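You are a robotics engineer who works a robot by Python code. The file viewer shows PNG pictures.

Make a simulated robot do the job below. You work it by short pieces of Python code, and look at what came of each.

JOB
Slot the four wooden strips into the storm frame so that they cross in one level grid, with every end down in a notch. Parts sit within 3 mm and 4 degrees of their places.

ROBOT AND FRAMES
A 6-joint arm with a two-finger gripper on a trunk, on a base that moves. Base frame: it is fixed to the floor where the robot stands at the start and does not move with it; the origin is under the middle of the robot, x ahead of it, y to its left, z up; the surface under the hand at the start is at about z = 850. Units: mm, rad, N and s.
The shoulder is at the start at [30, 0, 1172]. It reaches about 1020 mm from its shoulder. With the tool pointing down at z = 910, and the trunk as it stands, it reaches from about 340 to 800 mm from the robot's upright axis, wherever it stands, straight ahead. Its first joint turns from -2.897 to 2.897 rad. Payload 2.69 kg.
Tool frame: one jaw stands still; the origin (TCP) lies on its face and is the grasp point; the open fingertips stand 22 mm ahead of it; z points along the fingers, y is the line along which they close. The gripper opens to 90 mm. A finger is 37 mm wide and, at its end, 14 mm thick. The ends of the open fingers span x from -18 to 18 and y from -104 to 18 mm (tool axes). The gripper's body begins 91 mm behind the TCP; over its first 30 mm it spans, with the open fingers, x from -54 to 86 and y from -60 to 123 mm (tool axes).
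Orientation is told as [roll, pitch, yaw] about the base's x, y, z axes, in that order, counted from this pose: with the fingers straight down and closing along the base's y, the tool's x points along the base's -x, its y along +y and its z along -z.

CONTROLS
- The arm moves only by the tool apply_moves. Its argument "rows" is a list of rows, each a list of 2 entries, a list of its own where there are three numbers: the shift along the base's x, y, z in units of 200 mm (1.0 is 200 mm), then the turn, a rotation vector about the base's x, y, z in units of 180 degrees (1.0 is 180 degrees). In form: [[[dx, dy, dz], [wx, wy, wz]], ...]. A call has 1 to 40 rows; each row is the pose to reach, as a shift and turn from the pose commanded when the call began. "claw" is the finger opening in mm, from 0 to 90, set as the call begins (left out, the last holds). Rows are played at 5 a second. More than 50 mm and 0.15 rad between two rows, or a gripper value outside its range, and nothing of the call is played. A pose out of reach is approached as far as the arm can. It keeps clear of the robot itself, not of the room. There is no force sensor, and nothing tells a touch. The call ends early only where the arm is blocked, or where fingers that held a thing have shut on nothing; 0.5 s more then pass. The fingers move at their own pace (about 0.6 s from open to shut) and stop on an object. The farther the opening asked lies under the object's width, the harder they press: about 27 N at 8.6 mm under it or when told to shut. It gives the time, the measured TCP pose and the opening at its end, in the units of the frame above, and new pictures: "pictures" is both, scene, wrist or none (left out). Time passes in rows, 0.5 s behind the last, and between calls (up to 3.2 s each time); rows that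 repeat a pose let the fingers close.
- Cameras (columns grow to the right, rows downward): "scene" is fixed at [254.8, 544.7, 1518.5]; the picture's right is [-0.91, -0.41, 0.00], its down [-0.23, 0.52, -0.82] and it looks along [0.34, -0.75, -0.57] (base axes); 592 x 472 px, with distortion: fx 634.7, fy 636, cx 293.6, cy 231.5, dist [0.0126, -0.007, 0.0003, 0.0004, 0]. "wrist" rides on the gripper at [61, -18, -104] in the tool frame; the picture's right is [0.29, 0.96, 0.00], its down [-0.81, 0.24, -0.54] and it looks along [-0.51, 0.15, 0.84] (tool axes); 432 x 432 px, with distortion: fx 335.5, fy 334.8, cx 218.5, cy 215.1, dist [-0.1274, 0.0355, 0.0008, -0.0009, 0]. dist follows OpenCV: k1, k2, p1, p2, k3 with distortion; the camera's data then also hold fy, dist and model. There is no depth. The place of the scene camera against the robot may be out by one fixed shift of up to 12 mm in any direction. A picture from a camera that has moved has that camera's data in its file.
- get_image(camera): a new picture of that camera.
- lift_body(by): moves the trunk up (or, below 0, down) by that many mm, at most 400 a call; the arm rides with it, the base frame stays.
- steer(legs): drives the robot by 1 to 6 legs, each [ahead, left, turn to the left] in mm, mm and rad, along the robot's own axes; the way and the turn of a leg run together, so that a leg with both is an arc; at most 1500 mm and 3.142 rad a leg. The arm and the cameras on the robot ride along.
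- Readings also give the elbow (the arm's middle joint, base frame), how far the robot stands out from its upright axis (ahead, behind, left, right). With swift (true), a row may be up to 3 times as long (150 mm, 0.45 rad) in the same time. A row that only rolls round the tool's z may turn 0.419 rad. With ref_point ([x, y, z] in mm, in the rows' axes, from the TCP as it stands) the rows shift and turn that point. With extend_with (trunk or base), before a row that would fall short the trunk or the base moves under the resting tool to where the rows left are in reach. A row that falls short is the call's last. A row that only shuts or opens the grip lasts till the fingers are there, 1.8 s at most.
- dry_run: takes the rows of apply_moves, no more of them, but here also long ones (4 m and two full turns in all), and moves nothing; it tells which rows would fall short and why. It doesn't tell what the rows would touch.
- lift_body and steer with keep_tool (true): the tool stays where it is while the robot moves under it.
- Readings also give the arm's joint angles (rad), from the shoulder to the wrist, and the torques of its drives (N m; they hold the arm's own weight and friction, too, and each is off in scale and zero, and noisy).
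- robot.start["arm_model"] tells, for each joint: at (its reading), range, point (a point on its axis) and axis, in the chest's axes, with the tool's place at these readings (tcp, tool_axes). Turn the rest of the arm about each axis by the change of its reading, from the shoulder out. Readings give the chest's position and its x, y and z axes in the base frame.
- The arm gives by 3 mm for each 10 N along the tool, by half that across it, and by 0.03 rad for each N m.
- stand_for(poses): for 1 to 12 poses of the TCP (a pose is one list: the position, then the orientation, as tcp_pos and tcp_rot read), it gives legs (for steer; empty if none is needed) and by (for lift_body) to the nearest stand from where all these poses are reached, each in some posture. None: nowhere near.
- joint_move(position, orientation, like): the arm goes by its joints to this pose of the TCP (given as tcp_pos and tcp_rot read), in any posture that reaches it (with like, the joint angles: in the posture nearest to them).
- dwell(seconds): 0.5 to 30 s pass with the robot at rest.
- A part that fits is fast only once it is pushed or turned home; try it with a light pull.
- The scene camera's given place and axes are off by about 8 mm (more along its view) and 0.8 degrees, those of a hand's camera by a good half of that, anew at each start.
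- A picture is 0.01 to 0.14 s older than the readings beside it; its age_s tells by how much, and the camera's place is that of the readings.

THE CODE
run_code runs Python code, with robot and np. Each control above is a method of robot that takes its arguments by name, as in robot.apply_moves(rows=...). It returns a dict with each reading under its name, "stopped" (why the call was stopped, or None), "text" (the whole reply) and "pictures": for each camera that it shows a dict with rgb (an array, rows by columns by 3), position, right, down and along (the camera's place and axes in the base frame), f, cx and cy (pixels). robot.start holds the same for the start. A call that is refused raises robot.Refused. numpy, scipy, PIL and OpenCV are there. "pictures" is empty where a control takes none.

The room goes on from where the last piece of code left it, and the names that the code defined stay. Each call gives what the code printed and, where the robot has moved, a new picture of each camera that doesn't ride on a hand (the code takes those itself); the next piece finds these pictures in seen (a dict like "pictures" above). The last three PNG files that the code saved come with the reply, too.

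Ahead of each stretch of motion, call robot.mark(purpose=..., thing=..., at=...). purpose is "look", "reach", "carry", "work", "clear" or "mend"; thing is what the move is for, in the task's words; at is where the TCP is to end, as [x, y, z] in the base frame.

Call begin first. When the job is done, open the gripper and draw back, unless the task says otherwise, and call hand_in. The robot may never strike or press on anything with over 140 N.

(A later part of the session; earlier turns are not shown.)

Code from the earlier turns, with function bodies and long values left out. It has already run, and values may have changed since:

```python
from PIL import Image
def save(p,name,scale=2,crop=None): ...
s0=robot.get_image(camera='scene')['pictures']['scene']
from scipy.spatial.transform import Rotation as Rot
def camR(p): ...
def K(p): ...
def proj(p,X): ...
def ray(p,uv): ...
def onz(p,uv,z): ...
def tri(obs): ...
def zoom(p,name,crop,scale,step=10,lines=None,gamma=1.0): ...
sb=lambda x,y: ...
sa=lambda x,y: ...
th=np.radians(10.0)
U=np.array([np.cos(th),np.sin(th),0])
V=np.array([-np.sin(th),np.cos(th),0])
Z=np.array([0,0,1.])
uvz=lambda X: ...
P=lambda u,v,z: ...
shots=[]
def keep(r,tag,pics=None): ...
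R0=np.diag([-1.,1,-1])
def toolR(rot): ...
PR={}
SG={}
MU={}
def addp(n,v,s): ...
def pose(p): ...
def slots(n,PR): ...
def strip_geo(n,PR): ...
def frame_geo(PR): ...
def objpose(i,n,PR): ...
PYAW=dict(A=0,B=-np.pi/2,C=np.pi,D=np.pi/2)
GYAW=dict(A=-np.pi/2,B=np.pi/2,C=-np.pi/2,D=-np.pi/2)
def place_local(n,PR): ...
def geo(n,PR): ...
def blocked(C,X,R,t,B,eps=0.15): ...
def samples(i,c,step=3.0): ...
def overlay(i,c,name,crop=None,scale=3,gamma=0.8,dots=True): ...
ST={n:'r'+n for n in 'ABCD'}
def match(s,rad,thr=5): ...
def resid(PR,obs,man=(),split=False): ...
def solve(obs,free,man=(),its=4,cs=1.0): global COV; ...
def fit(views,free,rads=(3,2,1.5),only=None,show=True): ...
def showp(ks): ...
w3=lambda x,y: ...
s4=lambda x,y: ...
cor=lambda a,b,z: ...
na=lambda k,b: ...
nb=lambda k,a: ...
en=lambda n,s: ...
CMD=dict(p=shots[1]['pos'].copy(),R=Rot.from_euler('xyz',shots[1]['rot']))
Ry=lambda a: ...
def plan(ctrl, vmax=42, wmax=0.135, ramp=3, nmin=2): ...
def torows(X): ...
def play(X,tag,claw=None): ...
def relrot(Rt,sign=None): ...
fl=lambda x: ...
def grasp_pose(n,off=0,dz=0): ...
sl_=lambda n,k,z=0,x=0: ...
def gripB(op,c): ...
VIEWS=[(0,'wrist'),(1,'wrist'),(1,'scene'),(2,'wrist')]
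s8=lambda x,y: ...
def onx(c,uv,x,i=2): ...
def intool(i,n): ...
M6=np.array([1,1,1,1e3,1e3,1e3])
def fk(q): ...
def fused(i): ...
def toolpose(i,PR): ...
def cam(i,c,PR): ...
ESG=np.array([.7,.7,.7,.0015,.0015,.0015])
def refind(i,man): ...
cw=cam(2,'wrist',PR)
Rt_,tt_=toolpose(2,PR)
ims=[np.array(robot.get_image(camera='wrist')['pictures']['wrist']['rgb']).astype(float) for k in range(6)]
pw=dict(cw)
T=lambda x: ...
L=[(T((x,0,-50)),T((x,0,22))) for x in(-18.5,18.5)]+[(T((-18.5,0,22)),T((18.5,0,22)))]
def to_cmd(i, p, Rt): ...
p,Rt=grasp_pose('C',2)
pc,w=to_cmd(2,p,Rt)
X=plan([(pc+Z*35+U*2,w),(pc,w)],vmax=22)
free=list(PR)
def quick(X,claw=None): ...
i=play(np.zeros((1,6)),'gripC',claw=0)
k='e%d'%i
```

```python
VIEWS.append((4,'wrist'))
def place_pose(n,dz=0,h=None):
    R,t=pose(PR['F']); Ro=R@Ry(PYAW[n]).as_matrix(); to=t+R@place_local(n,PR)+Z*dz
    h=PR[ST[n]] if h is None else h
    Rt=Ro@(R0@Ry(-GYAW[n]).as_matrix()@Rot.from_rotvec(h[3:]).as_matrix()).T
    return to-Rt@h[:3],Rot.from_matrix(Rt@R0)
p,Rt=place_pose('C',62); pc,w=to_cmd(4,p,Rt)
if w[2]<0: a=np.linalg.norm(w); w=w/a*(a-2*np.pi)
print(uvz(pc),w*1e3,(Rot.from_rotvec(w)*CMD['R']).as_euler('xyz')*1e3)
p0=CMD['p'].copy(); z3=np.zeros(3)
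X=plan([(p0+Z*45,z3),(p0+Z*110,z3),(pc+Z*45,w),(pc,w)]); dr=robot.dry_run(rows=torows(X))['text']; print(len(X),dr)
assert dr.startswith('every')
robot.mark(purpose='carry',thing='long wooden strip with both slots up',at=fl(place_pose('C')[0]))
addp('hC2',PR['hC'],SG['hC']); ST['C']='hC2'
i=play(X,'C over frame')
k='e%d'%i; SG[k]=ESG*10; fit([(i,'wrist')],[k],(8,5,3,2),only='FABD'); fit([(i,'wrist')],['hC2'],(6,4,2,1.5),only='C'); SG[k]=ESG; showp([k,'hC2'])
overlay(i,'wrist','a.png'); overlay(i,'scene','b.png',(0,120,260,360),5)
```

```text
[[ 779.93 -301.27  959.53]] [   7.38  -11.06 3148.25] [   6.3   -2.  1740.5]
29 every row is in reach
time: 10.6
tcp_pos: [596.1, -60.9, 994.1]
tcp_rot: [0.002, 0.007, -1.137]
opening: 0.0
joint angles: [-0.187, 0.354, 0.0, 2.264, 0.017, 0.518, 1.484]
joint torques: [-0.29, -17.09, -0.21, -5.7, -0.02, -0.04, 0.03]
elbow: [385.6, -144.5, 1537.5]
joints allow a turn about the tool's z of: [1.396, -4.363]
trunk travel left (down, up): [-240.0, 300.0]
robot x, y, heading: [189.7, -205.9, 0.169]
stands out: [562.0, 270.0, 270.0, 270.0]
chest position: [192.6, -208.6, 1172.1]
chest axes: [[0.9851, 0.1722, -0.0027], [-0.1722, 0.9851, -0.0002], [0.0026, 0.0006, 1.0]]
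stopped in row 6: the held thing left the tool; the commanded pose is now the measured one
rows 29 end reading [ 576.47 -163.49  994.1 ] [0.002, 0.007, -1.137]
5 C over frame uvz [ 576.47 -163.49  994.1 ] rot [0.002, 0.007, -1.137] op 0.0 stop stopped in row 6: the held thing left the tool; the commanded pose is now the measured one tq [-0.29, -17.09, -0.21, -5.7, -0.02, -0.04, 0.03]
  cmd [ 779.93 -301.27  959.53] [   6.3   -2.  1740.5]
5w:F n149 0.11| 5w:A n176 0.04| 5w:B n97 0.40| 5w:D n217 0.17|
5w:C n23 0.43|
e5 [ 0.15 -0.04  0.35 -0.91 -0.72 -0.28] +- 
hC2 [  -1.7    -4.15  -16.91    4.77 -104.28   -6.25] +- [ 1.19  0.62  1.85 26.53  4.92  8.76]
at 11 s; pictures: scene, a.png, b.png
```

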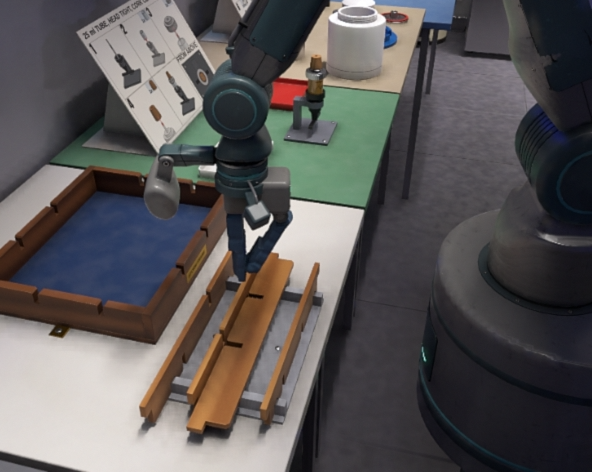

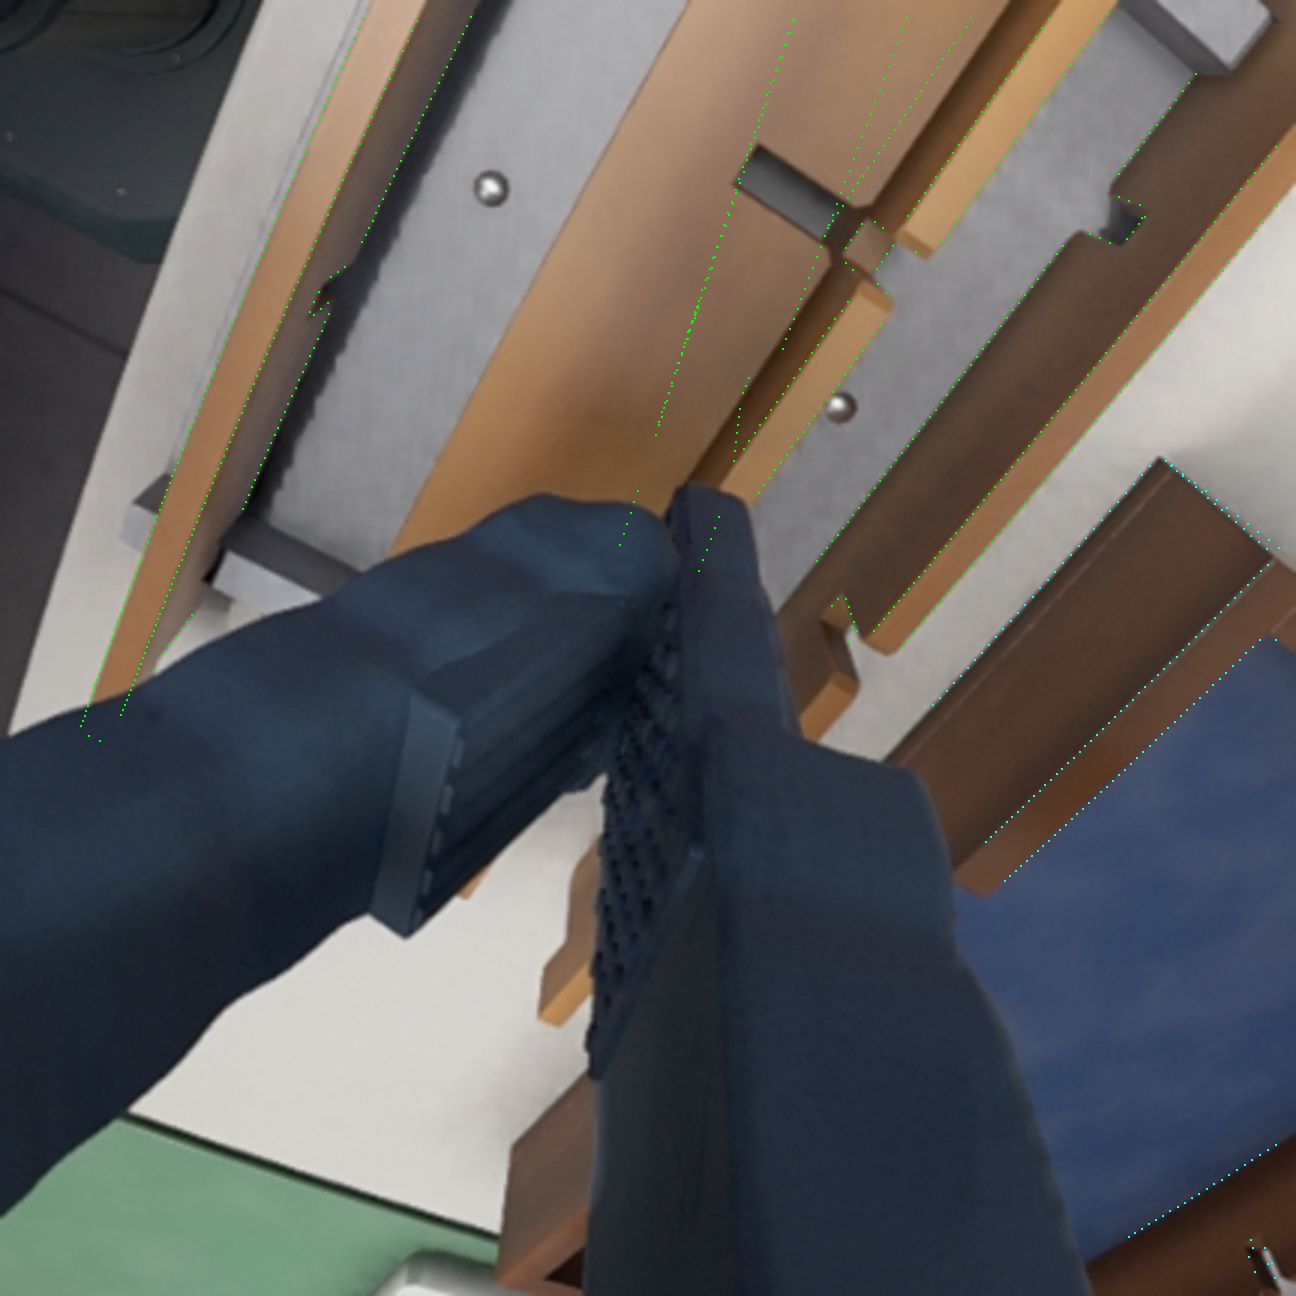

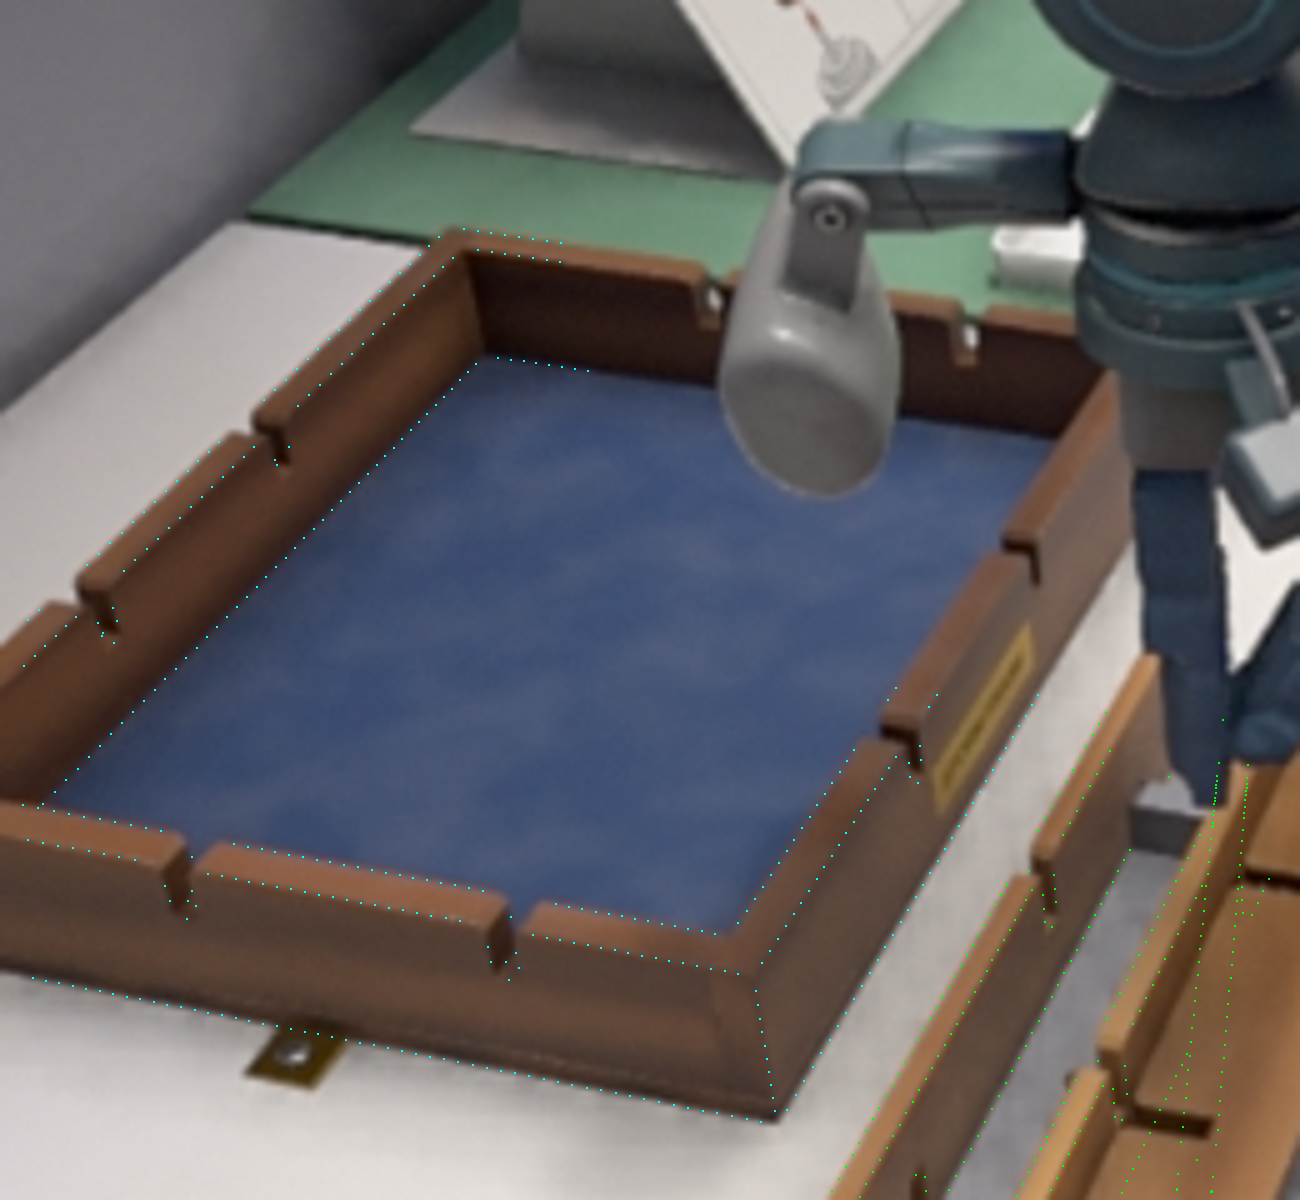

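```python
print(np.c_[uvz(X[:7,:3]),X[:7,5]])
del ST['C']; shots[5]['st']=dict(ST)
addp('rC2',[594,-150,888,0,np.pi/2,0],np.array([10,15,6,.02,.05,.02])); ST['C']='rC2'; shots[5]['st']=dict(ST)
fc=lambda s,z:(lambda P:(-4,s,z))
b1,b2=PR['Fn'][2:]
man5=[(5,'wrist','C',fc(-b1+4.65,-25),w3(758,143)),(5,'wrist','C',fc(-b1-4.65,-25),w3(733,184)),(5,'scene','C',fc(184,0),np.array([187.5,423])),(5,'scene','C',fc(-170,-50),np.array([294,262]))]
solve([],['rC2'],man5,its=8,cs=100); 
fit([(5,'wrist'),(5,'scene')],['rC2'],(3,2,1.5),only='C'); fit([(5,'wrist'),(5,'scene')],['rC2','e5'],(1.5,)); showp(['rC2','e5'])
R,t=pose(PR['rC2']); print(uvz(np.array([(x,s,z) for s in(-170,0,170) for x in (-4,4) for z in(0,-49.6)])@R.T+t))
overlay(5,'wrist','a.png'); overlay(5,'scene','b.png',(130,225,340,455),5)
Rt_,tt_=toolpose(5,PR); CMD['p']=tt_.copy(); CMD['R']=Rot.from_matrix(Rt_@R0)
zoom(s0,'c.png',(150,340,320,450),8,step=10,gamma=.8)
```

```text
[[  0.     0.     6.81   0.  ]
 [  0.     0.    27.25   0.  ]
 [  0.     0.    61.32   0.  ]
 [  5.16  -3.47  89.98   0.07]
 [ 14.48  -9.75  96.71   0.2 ]
 [ 23.81 -16.02 100.61   0.34]
 [ 33.13 -22.3  103.3    0.47]]
5w:C n193 0.12| 5s:C n179 0.14|
5w:F n148 0.14| 5w:A n176 0.04| 5w:B n95 0.42| 5w:D n217 0.16| 5w:C n193 0.11| 5s:F n314 0.08| 5s:A n150 0.06| 5s:B n80 0.22| 5s:D n153 0.07| 5s:C n179 0.14|
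rC2 [ 595.2  -151.45  884.62   -8.1  1562.37    1.78] +- [0.04 0.11 0.26 1.37 6.56 1.8 ]
e5 [ 0.13  0.12  0.3  -1.   -0.8  -0.69] +- [0.07 0.14 0.07 0.93 0.52 0.36]
[[ 596.23 -321.43  889.31]
 [ 546.63 -321.74  888.89]
 [ 596.3  -321.46  881.31]
 [ 546.7  -321.78  880.89]
 [ 595.16 -151.44  888.62]
 [ 545.57 -151.75  888.2 ]
 [ 595.23 -151.47  880.62]
 [ 545.63 -151.78  880.2 ]
 [ 594.1    18.56  887.93]
 [ 544.5    18.25  887.51]
 [ 594.16   18.53  879.93]
 [ 544.57   18.22  879.51]]
at 11 s; pictures: a.png, b.png, c.png
```

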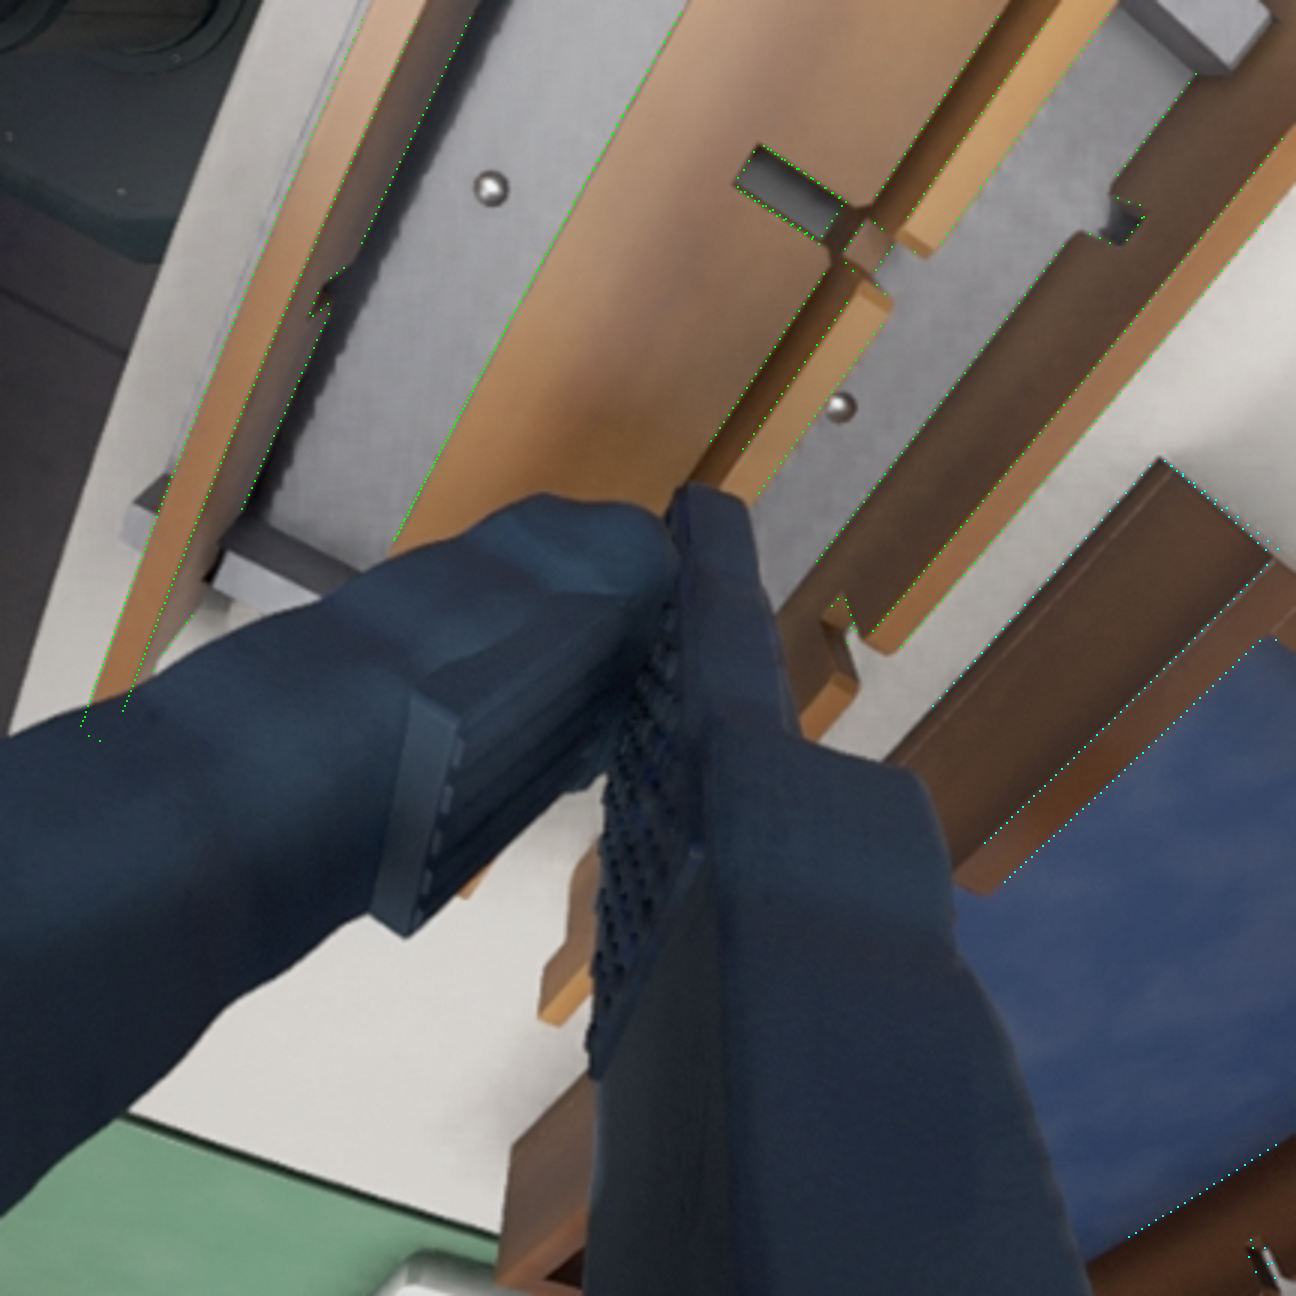

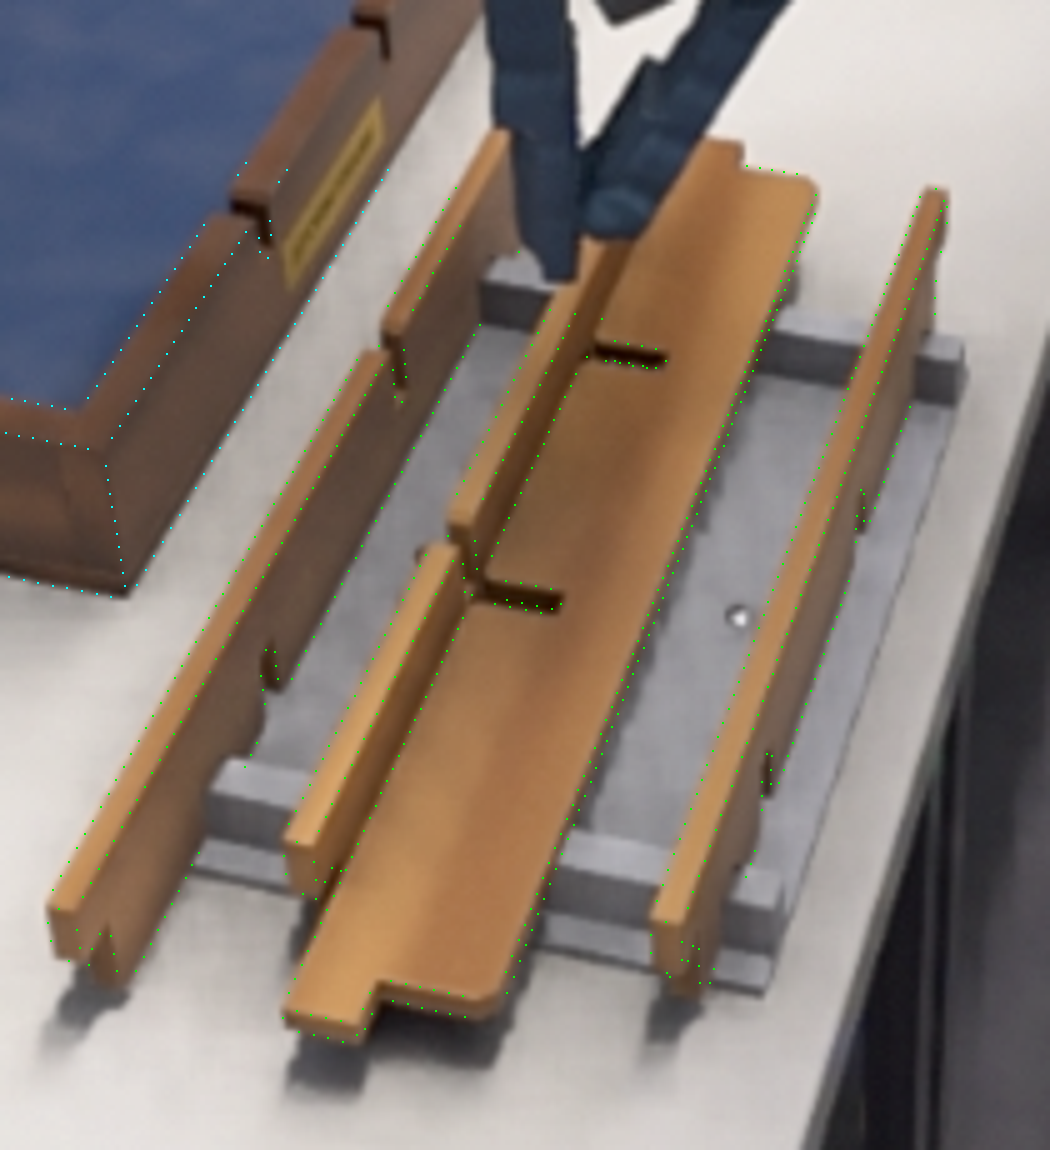

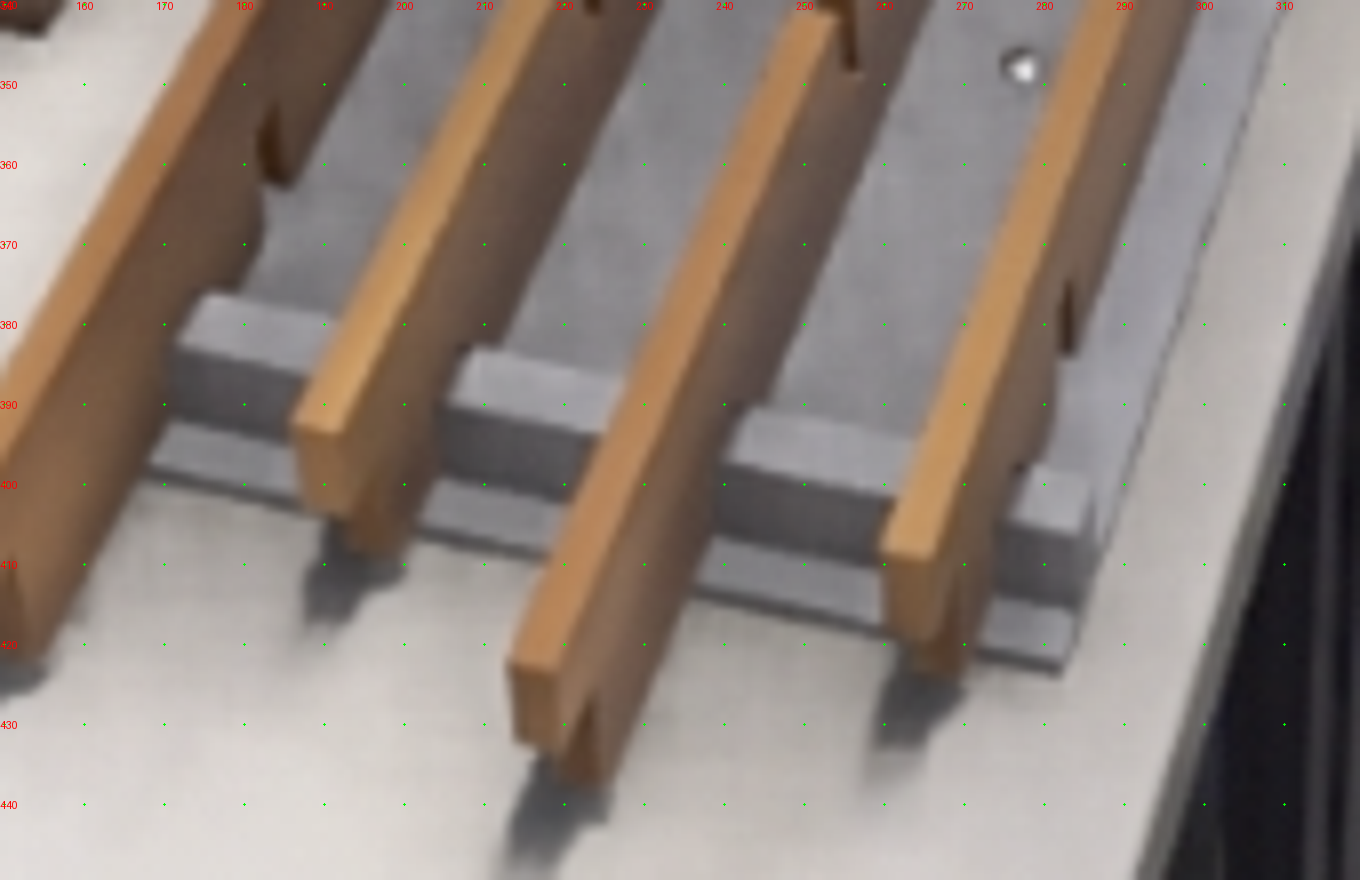

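```python
def circ(i,x,y,z,r):
    R,t=toolpose(i,PR); a=np.linspace(0,2*np.pi,17); Pp=np.c_[np.full(17,x),y+r*np.cos(a),z+r*np.sin(a)]@R.T+t; return list(zip(Pp[:-1],Pp[1:]))
def tile(names,out):
    ims=[Image.open(n) for n in names]; W=sum(i.width for i in ims); o=Image.new('RGB',(W,max(i.height for i in ims))); x=0
    for i in ims: o.paste(i,(x,0)); x+=i.width
    o.save(out)
for i in (2,4,5):
    c=cam(i,'scene',PR); u,v=proj(c,toolpose(i,PR)[1])[0].astype(int)
    R,t=toolpose(i,PR); T=lambda x:t+R@np.array(x,float)
    L=[(T((15,y,-40)),T((15,y,20))) for y in(0,-20,-40)]+[(T((15,20,z)),T((15,-40,z))) for z in(-40,-20,0,20)]
    zoom(c,'t%d.png'%i,(u-22,v-40,u+38,v+25),8,step=0,gamma=.5,lines=L)
tile(['t2.png','t4.png','t5.png'],'a.png')
for i,a in [(2,(365,452)),(3,(420,470)),(4,(505,510)),(5,(583,545))]: print(i,shots[i]['op'],onx(cam(i,'wrist',PR),w3(*a),15.4,i))
for i,a in [(2,(460,470)),(3,(512,490)),(4,(600,530)),(5,(677,565))]: print(i,shots[i]['op'],onx(cam(i,'wrist',PR),w3(*a),15.4,i),onx(cam(i,'wrist',PR),w3(*a),13,i))
for i,a in [(2,(292,625)),(3,(330,645)),(4,(398,683)),(5,(460,715))]: print(i,shots[i]['op'],onx(cam(i,'wrist',PR),w3(*a),13,i))
zoom(shots[4]['wrist'],'b.png',(90,130,280,320),6,step=0,gamma=.45);zoom(shots[5]['wrist'],'c.png',(90,130,280,320),6,step=0,gamma=.45)
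```

```text
2 24.1 [[ 15.4  -35.95   0.67]]
3 18.1 [[ 15.4  -29.61  -0.17]]
4 7.8 [[ 15.4  -19.51  -4.36]]
5 0.0 [[ 15.4  -10.69  -7.61]]
2 24.1 [[ 15.4  -25.62   2.58]] [[ 13.   -26.05   7.9 ]]
3 18.1 [[ 15.4  -19.44   1.04]] [[ 13.   -19.56   6.28]]
4 7.8 [[15.4  -9.08 -3.  ]] [[13.   -8.68  2.03]]
5 0.0 [[15.4  -0.34 -6.36]] [[13.   0.5 -1.5]]
2 24.1 [[ 13.   -33.78 -31.24]]
3 18.1 [[ 13.   -30.13 -32.7 ]]
4 7.8 [[ 13.   -23.76 -35.54]]
5 0.0 [[ 13.   -18.26 -37.71]]
at 11 s; pictures: a.png, b.png, c.png
```

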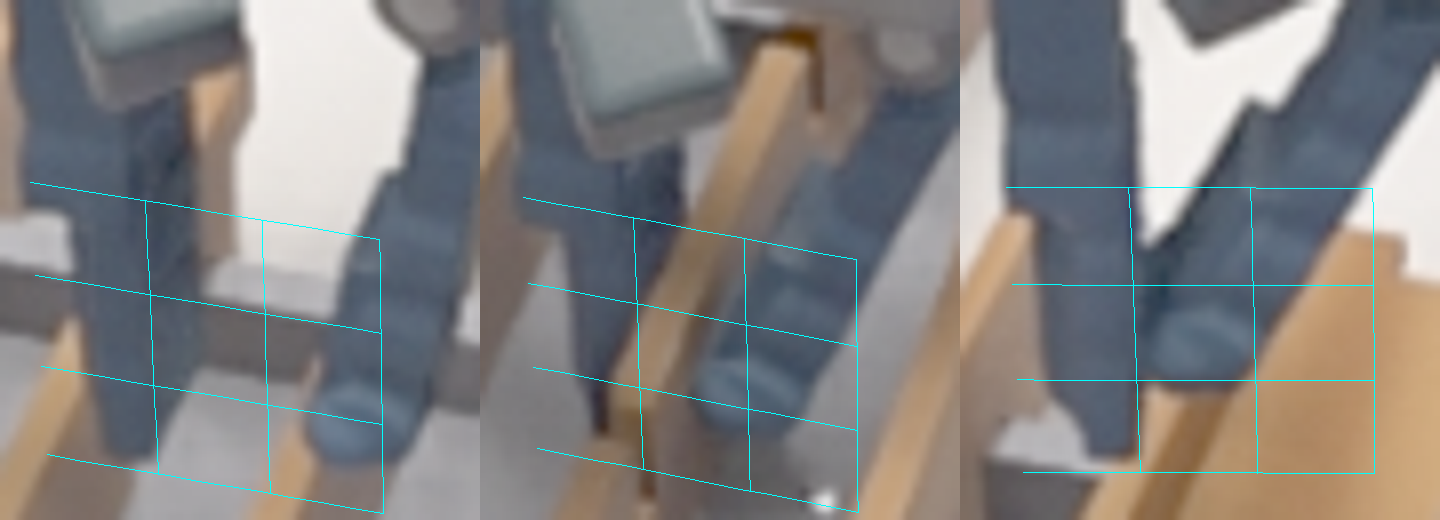

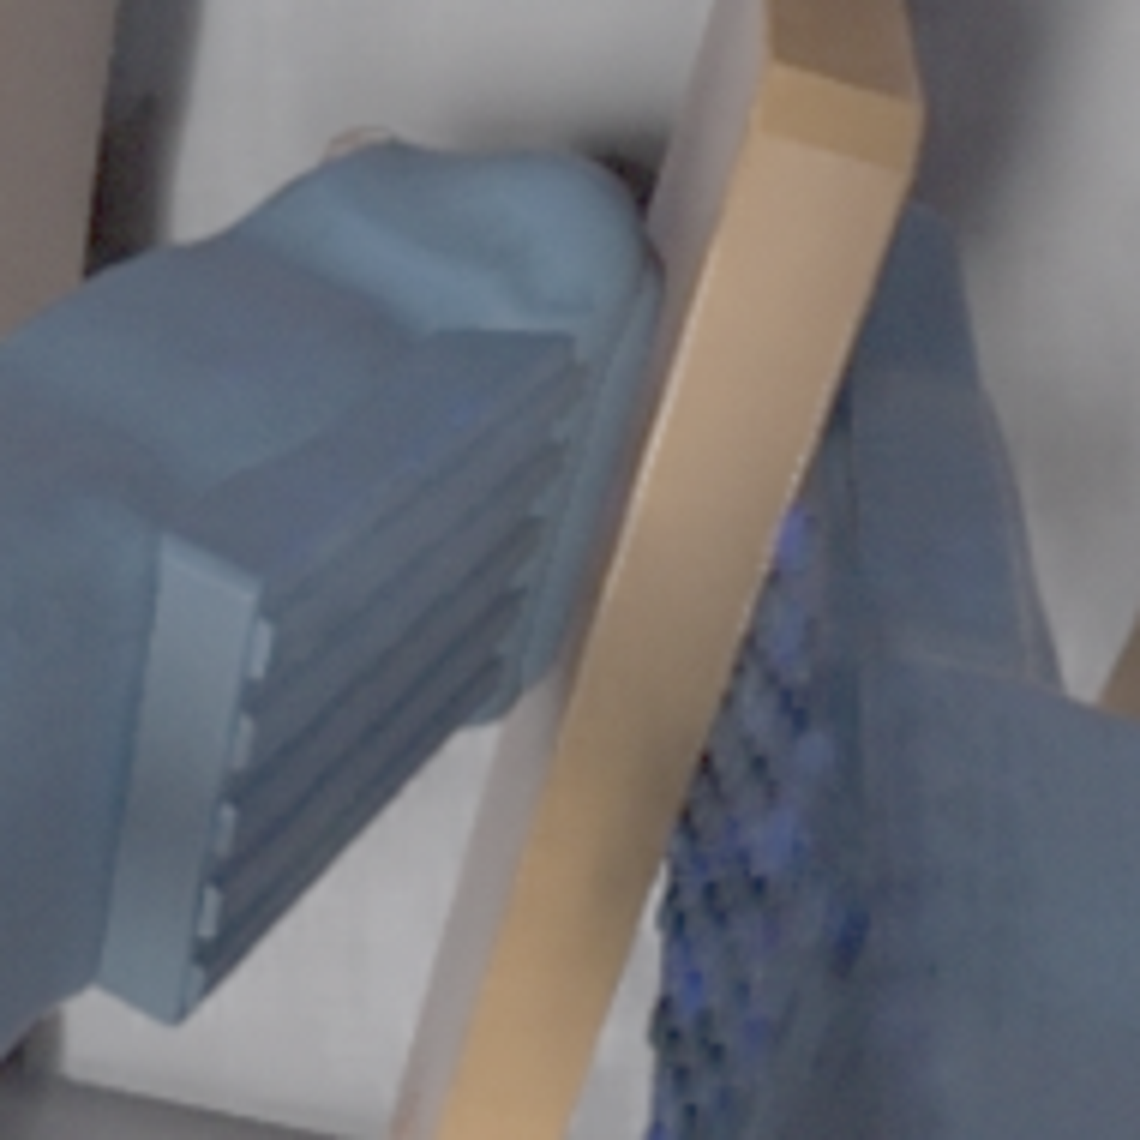

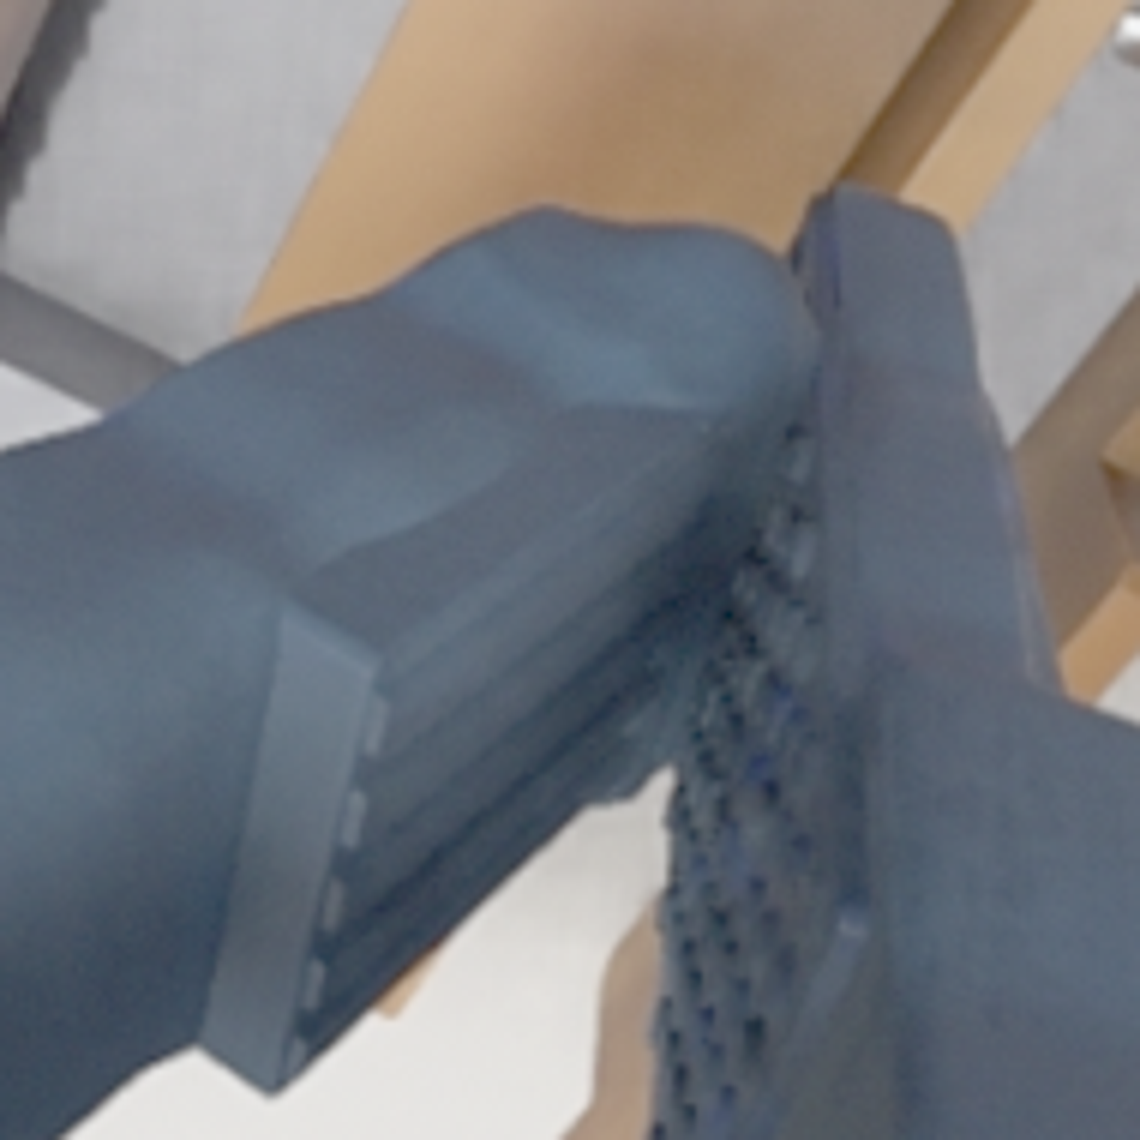

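```python
def gripB(op,c):
    B=[((-19,-1,-24),(19,9,19)),((-20,-1,-30),(20,14,0)),((-20,-1,-95),(20,22,-22))]
    for z0,z1 in((-12,12),(-24,-12),(-40,-24),(-60,-40),(-95,-60)):
        yc=lambda z:-47+(z+90)/88*(47-op-11)
        ys=[yc(min(z0,0)),yc(min(z1,0))]; hw=18 if z1>0 else 16
        B.append(((-hw,min(ys)-13,z0),(hw,min(max(ys)+11,-op-.3),z1)))
    if c=='scene': B+=[((-45,-70,-330),(45,50,-80)),((-65,60,-200),(65,135,-85)),((30,-45,-150),(90,10,-85)),((-22,0,-95),(22,30,-10))]
    return np.array(B,float)
addp('rB2',PR['rB'],np.array([2,2,.3,.002,.04,.01])); ST['B']='rB2'; shots[5]['st']=dict(ST)
fit([(5,'wrist'),(5,'scene')],['rB2'],(2,1.5),only='B'); showp(['rB','rB2'])
VIEWS+=[(5,'wrist')]
Rt=Ry(th-.004+np.pi/2); w=relrot(Rt,1)
uB=PR['rB2'][0]; pst=P(uB+5.5,30,914)
X=plan([(P(uB+5.5,40,990),w),(pst,w)]); dr=robot.dry_run(rows=torows(X))['text']; print(len(X),dr, np.c_[uvz(X[-6:,:3]+CMD['p']),X[-6:,5]])
assert dr.startswith('every')
robot.mark(purpose='mend',thing='short wooden strip beside the fallen strip',at=fl(pst))
i=play(X,'B end')
refind(i,[]); fit([(i,'wrist')],['e%d'%i],(1.5,)); showp(['e%d'%i]); print(intool(i,'B')*M6)
overlay(i,'wrist','a.png')
```

```text
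5w:B n97 0.15| 5s:B n84 0.09|
rB [ 600.23 -149.48  909.93    0.2    -3.96   -4.11] +- 
rB2 [ 600.73 -149.67  909.86   -0.22   -1.45    0.91] +- [0.11 0.21 0.28 1.92 4.5  1.27]
25 every row is in reach [[601.64   5.24 962.55   2.44]
 [603.    13.69 956.17   2.57]
 [604.37  21.82 947.39   2.7 ]
 [605.51  28.03 935.75   2.81]
 [606.16  30.47 920.81   2.87]
 [606.23  30.   914.     2.88]]
rows 25 end reading [605.37  30.95 913.8 ] [0.002, 0.007, 1.74]
6 B end uvz [605.37  30.95 913.8 ] rot [0.002, 0.007, 1.74] op 0.0 stop None tq [-0.18, -23.47, -0.38, -5.72, 0.06, -0.02, 0.0]
  cmd [606.23  30.   914.  ] [   0.      0.   1741.33]
6w:A n136 0.18| 6w:B n108 0.18| 6w:C n58 0.33|
e6 [-0.1  -2.09 -0.62 -0.68 -0.86  0.11] +- [0.04 0.08 0.09 1.34 0.82 0.77]
[179.12   3.76   4.84   7.21  -3.37   6.43]
at 16 s; pictures: scene, a.png
```

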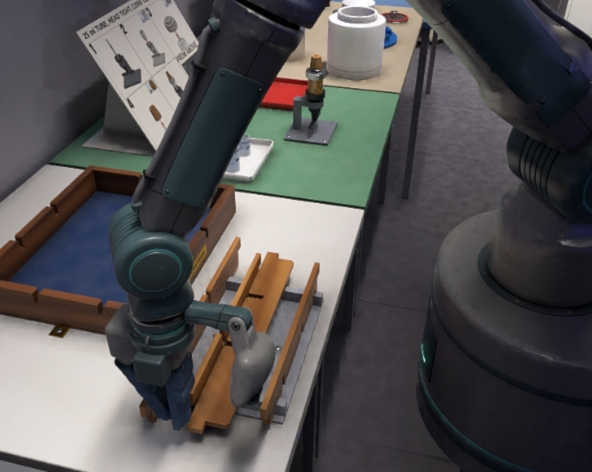

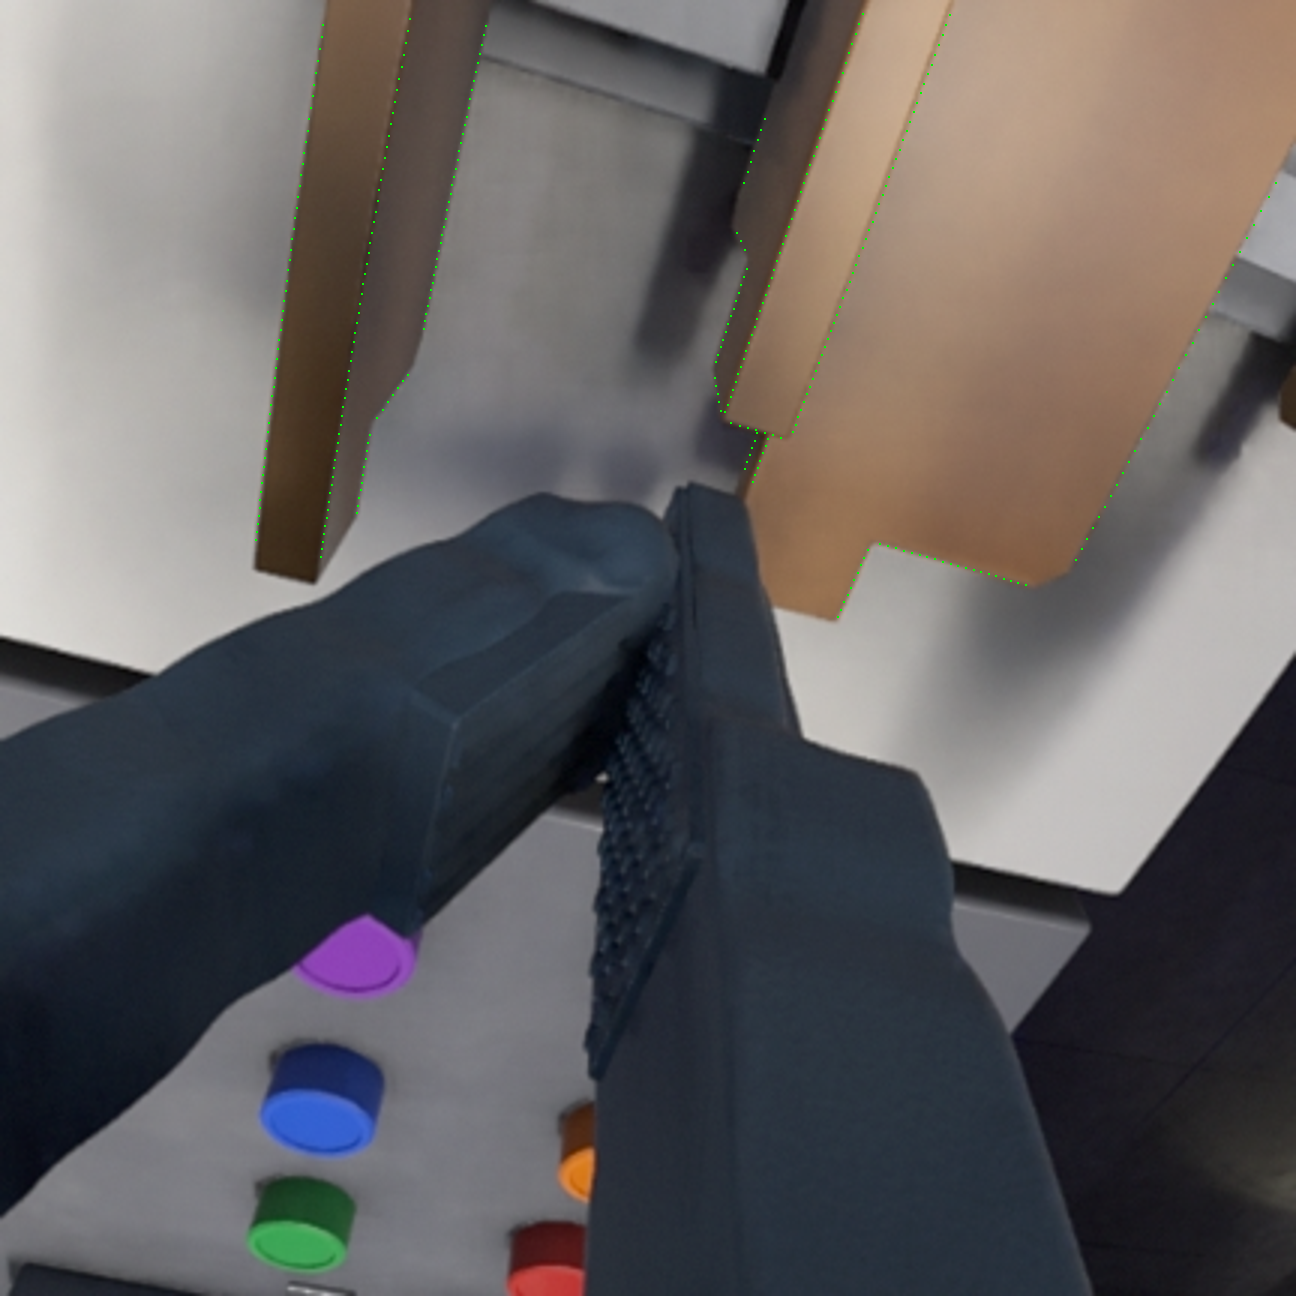

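```python
VIEWS+=[(6,'wrist'),(5,'scene')]
free=[k for k in PR if k not in('hC2',)]; fit(VIEWS,free,(1.5,),show=False); showp(free)
cs=cam(1,'scene',PR); c0=cam(0,'wrist',PR); c6=cam(6,'wrist',PR); c5=cam(5,'wrist',PR); c1=cam(1,'wrist',PR)
for n,o in [('bar+ outer top',[(cs,np.array([284.3,405.5])),(c0,np.array([361.3,55]))]),('bar+ inner top',[(cs,np.array([286,399])),(c0,np.array([350.7,53]))]),('bar- inner top',[(cs,sb(1008,387)),(c0,np.array([151.7,23.3]))]),('bar- outer top',[(cs,sb(1015,366)),(c0,np.array([139.8,22.3]))]),('plate- corner',[(cs,sb(1017,400)),(c0,np.array([135.5,21]))]),('barB',[(cs,np.array([171.3,382.3])),(c6,w3(768,74))])]:
    X_,e=tri(o); print(n,uvz(X_),e)
for z in(856,858,860): print(z,uvz(onz(c6,[w3(500,58),w3(740,137),w3(1270,333)],z))[:,1],uvz(onz(cs,[(240,413),(280,421)],z))[:,1])
print(uvz(onz(c6,[w3(768,74),w3(780,76),w3(1240,252),w3(1285,172)],880.3)))
zoom(shots[6]['wrist'],'a.png',(150,0,300,90),8,step=0,gamma=.5); zoom(shots[1]['wrist'],'b.png',(260,0,340,80),10,step=0,gamma=.6); zoom(shots[3]['wrist'],'c.png',(60,290,200,390),8,step=0,gamma=.6)
```

```text
F [ 854.91 -300.75  913.46    0.56   -0.16   -6.69] +- [0.79 0.86 0.58 0.95 0.99 2.72]
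Fd [150.78 185.02  13.9   58.77   8.85  20.12   9.91] +- [0.31 0.35 0.06 0.16 0.2  0.2  0.16]
Fn [-70.52  35.1  -36.88  69.19] +- [0.32 0.25 0.14 0.19]
Sd [184.23 150.29   7.86  49.8   19.72  14.09   9.38] +- [0.39 0.36 0.02 0.12 0.13 0.22 0.06]
rA [ 648.04 -149.37  909.59    0.9    -5.81   -6.89] +- [0.35 0.38 0.48 1.19 1.15 2.75]
rB [ 599.93 -148.99  909.84    0.56   -4.38   -6.82] +- [0.33 0.39 0.49 1.68 1.13 2.8 ]
rC [ 552.08 -148.4   909.69    0.76    1.07   -6.94] +- [0.33 0.41 0.51 1.55 1.06 2.73]
rD [ 503.99 -148.32  909.48    0.48   -1.92   -6.84] +- [0.36 0.49 0.48 1.4  1.09 2.71]
wc [ 2.52  1.2   1.55  2.49 -0.2  -1.44] +- [0.41 0.23 0.61 0.96 1.62 2.36]
sc [ -3.81 -12.24  -3.33 -10.14  10.7   -2.87] +- [1.9  0.99 1.79 0.96 2.35 1.66]
e0 [-0.45  0.26  0.61  0.31 -0.22  0.09] +- [0.39 0.48 0.43 1.01 0.92 0.65]
e1 [-0.12  0.75  0.36  1.31  1.16 -0.11] +- [0.55 0.54 0.44 1.11 1.01 0.71]
e2 [-0.13 -0.17 -0.17  0.3  -0.68 -0.15] +- [0.31 0.35 0.28 1.04 0.84 0.67]
e3 [ 0.38 -0.28 -0.64  0.5   1.51  0.37] +- [0.31 0.34 0.33 0.98 0.82 0.64]
hC [  0.98  -4.32 -16.21  -0.2    1.48   1.36] +- [0.47 0.28 0.65 3.96 1.33 2.79]
e4 [ 0.49 -0.28  0.01 -0.32  0.49  0.2 ] +- [0.31 0.35 0.33 1.04 0.89 0.77]
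e5 [ 0.07  0.22  0.38 -1.47 -0.32 -0.93] +- [0.3  0.35 0.28 0.97 0.84 0.67]
rC2 [ 595.   -150.74  884.31   -5.47 1562.2     0.08] +- [0.34 0.35 0.52 2.52 5.17 2.65]
rB2 [ 600.43 -149.04  909.93    0.24   -7.94   -1.52] +- [0.35 0.41 0.3  1.82 2.48 2.87]
e6 [-0.25 -0.54 -0.56  0.17 -1.33 -0.06] +- [0.49 0.59 0.37 1.4  1.29 0.97]
bar+ outer top [[486.6  -32.75 880.6 ]] [array([0.2, 0. ]), array([-0. ,  0.2])]
bar+ inner top [[486.94 -44.28 879.64]] [array([0.5, 0.1]), array([-0.1,  0.6])]
bar- inner top [[ 484.83 -251.92  880.03]] [array([0.1, 0. ]), array([0. , 0.1])]
bar- outer top [[ 485.11 -264.27  878.3 ]] [array([0.1, 0. ]), array([0. , 0.1])]
plate- corner [[ 485.38 -273.41  856.4 ]] [array([0.2, 0. ]), array([0.1, 0.4])]
barB [[621.94 -25.15 901.25]] [array([10.6, -3.6]), array([-43.3,  14.7])]
856 [-24.87 -24.27 -23.82] [-26.14 -26.8 ]
858 [-24.96 -24.37 -23.93] [-24.61 -25.27]
860 [-25.05 -24.46 -24.03] [-23.08 -23.74]
[[608.22 -33.35 880.3 ]
 [606.76 -33.57 880.3 ]
 [540.35 -33.26 880.3 ]
 [539.9  -44.33 880.3 ]]
at 16 s; pictures: a.png, b.png, c.png
```

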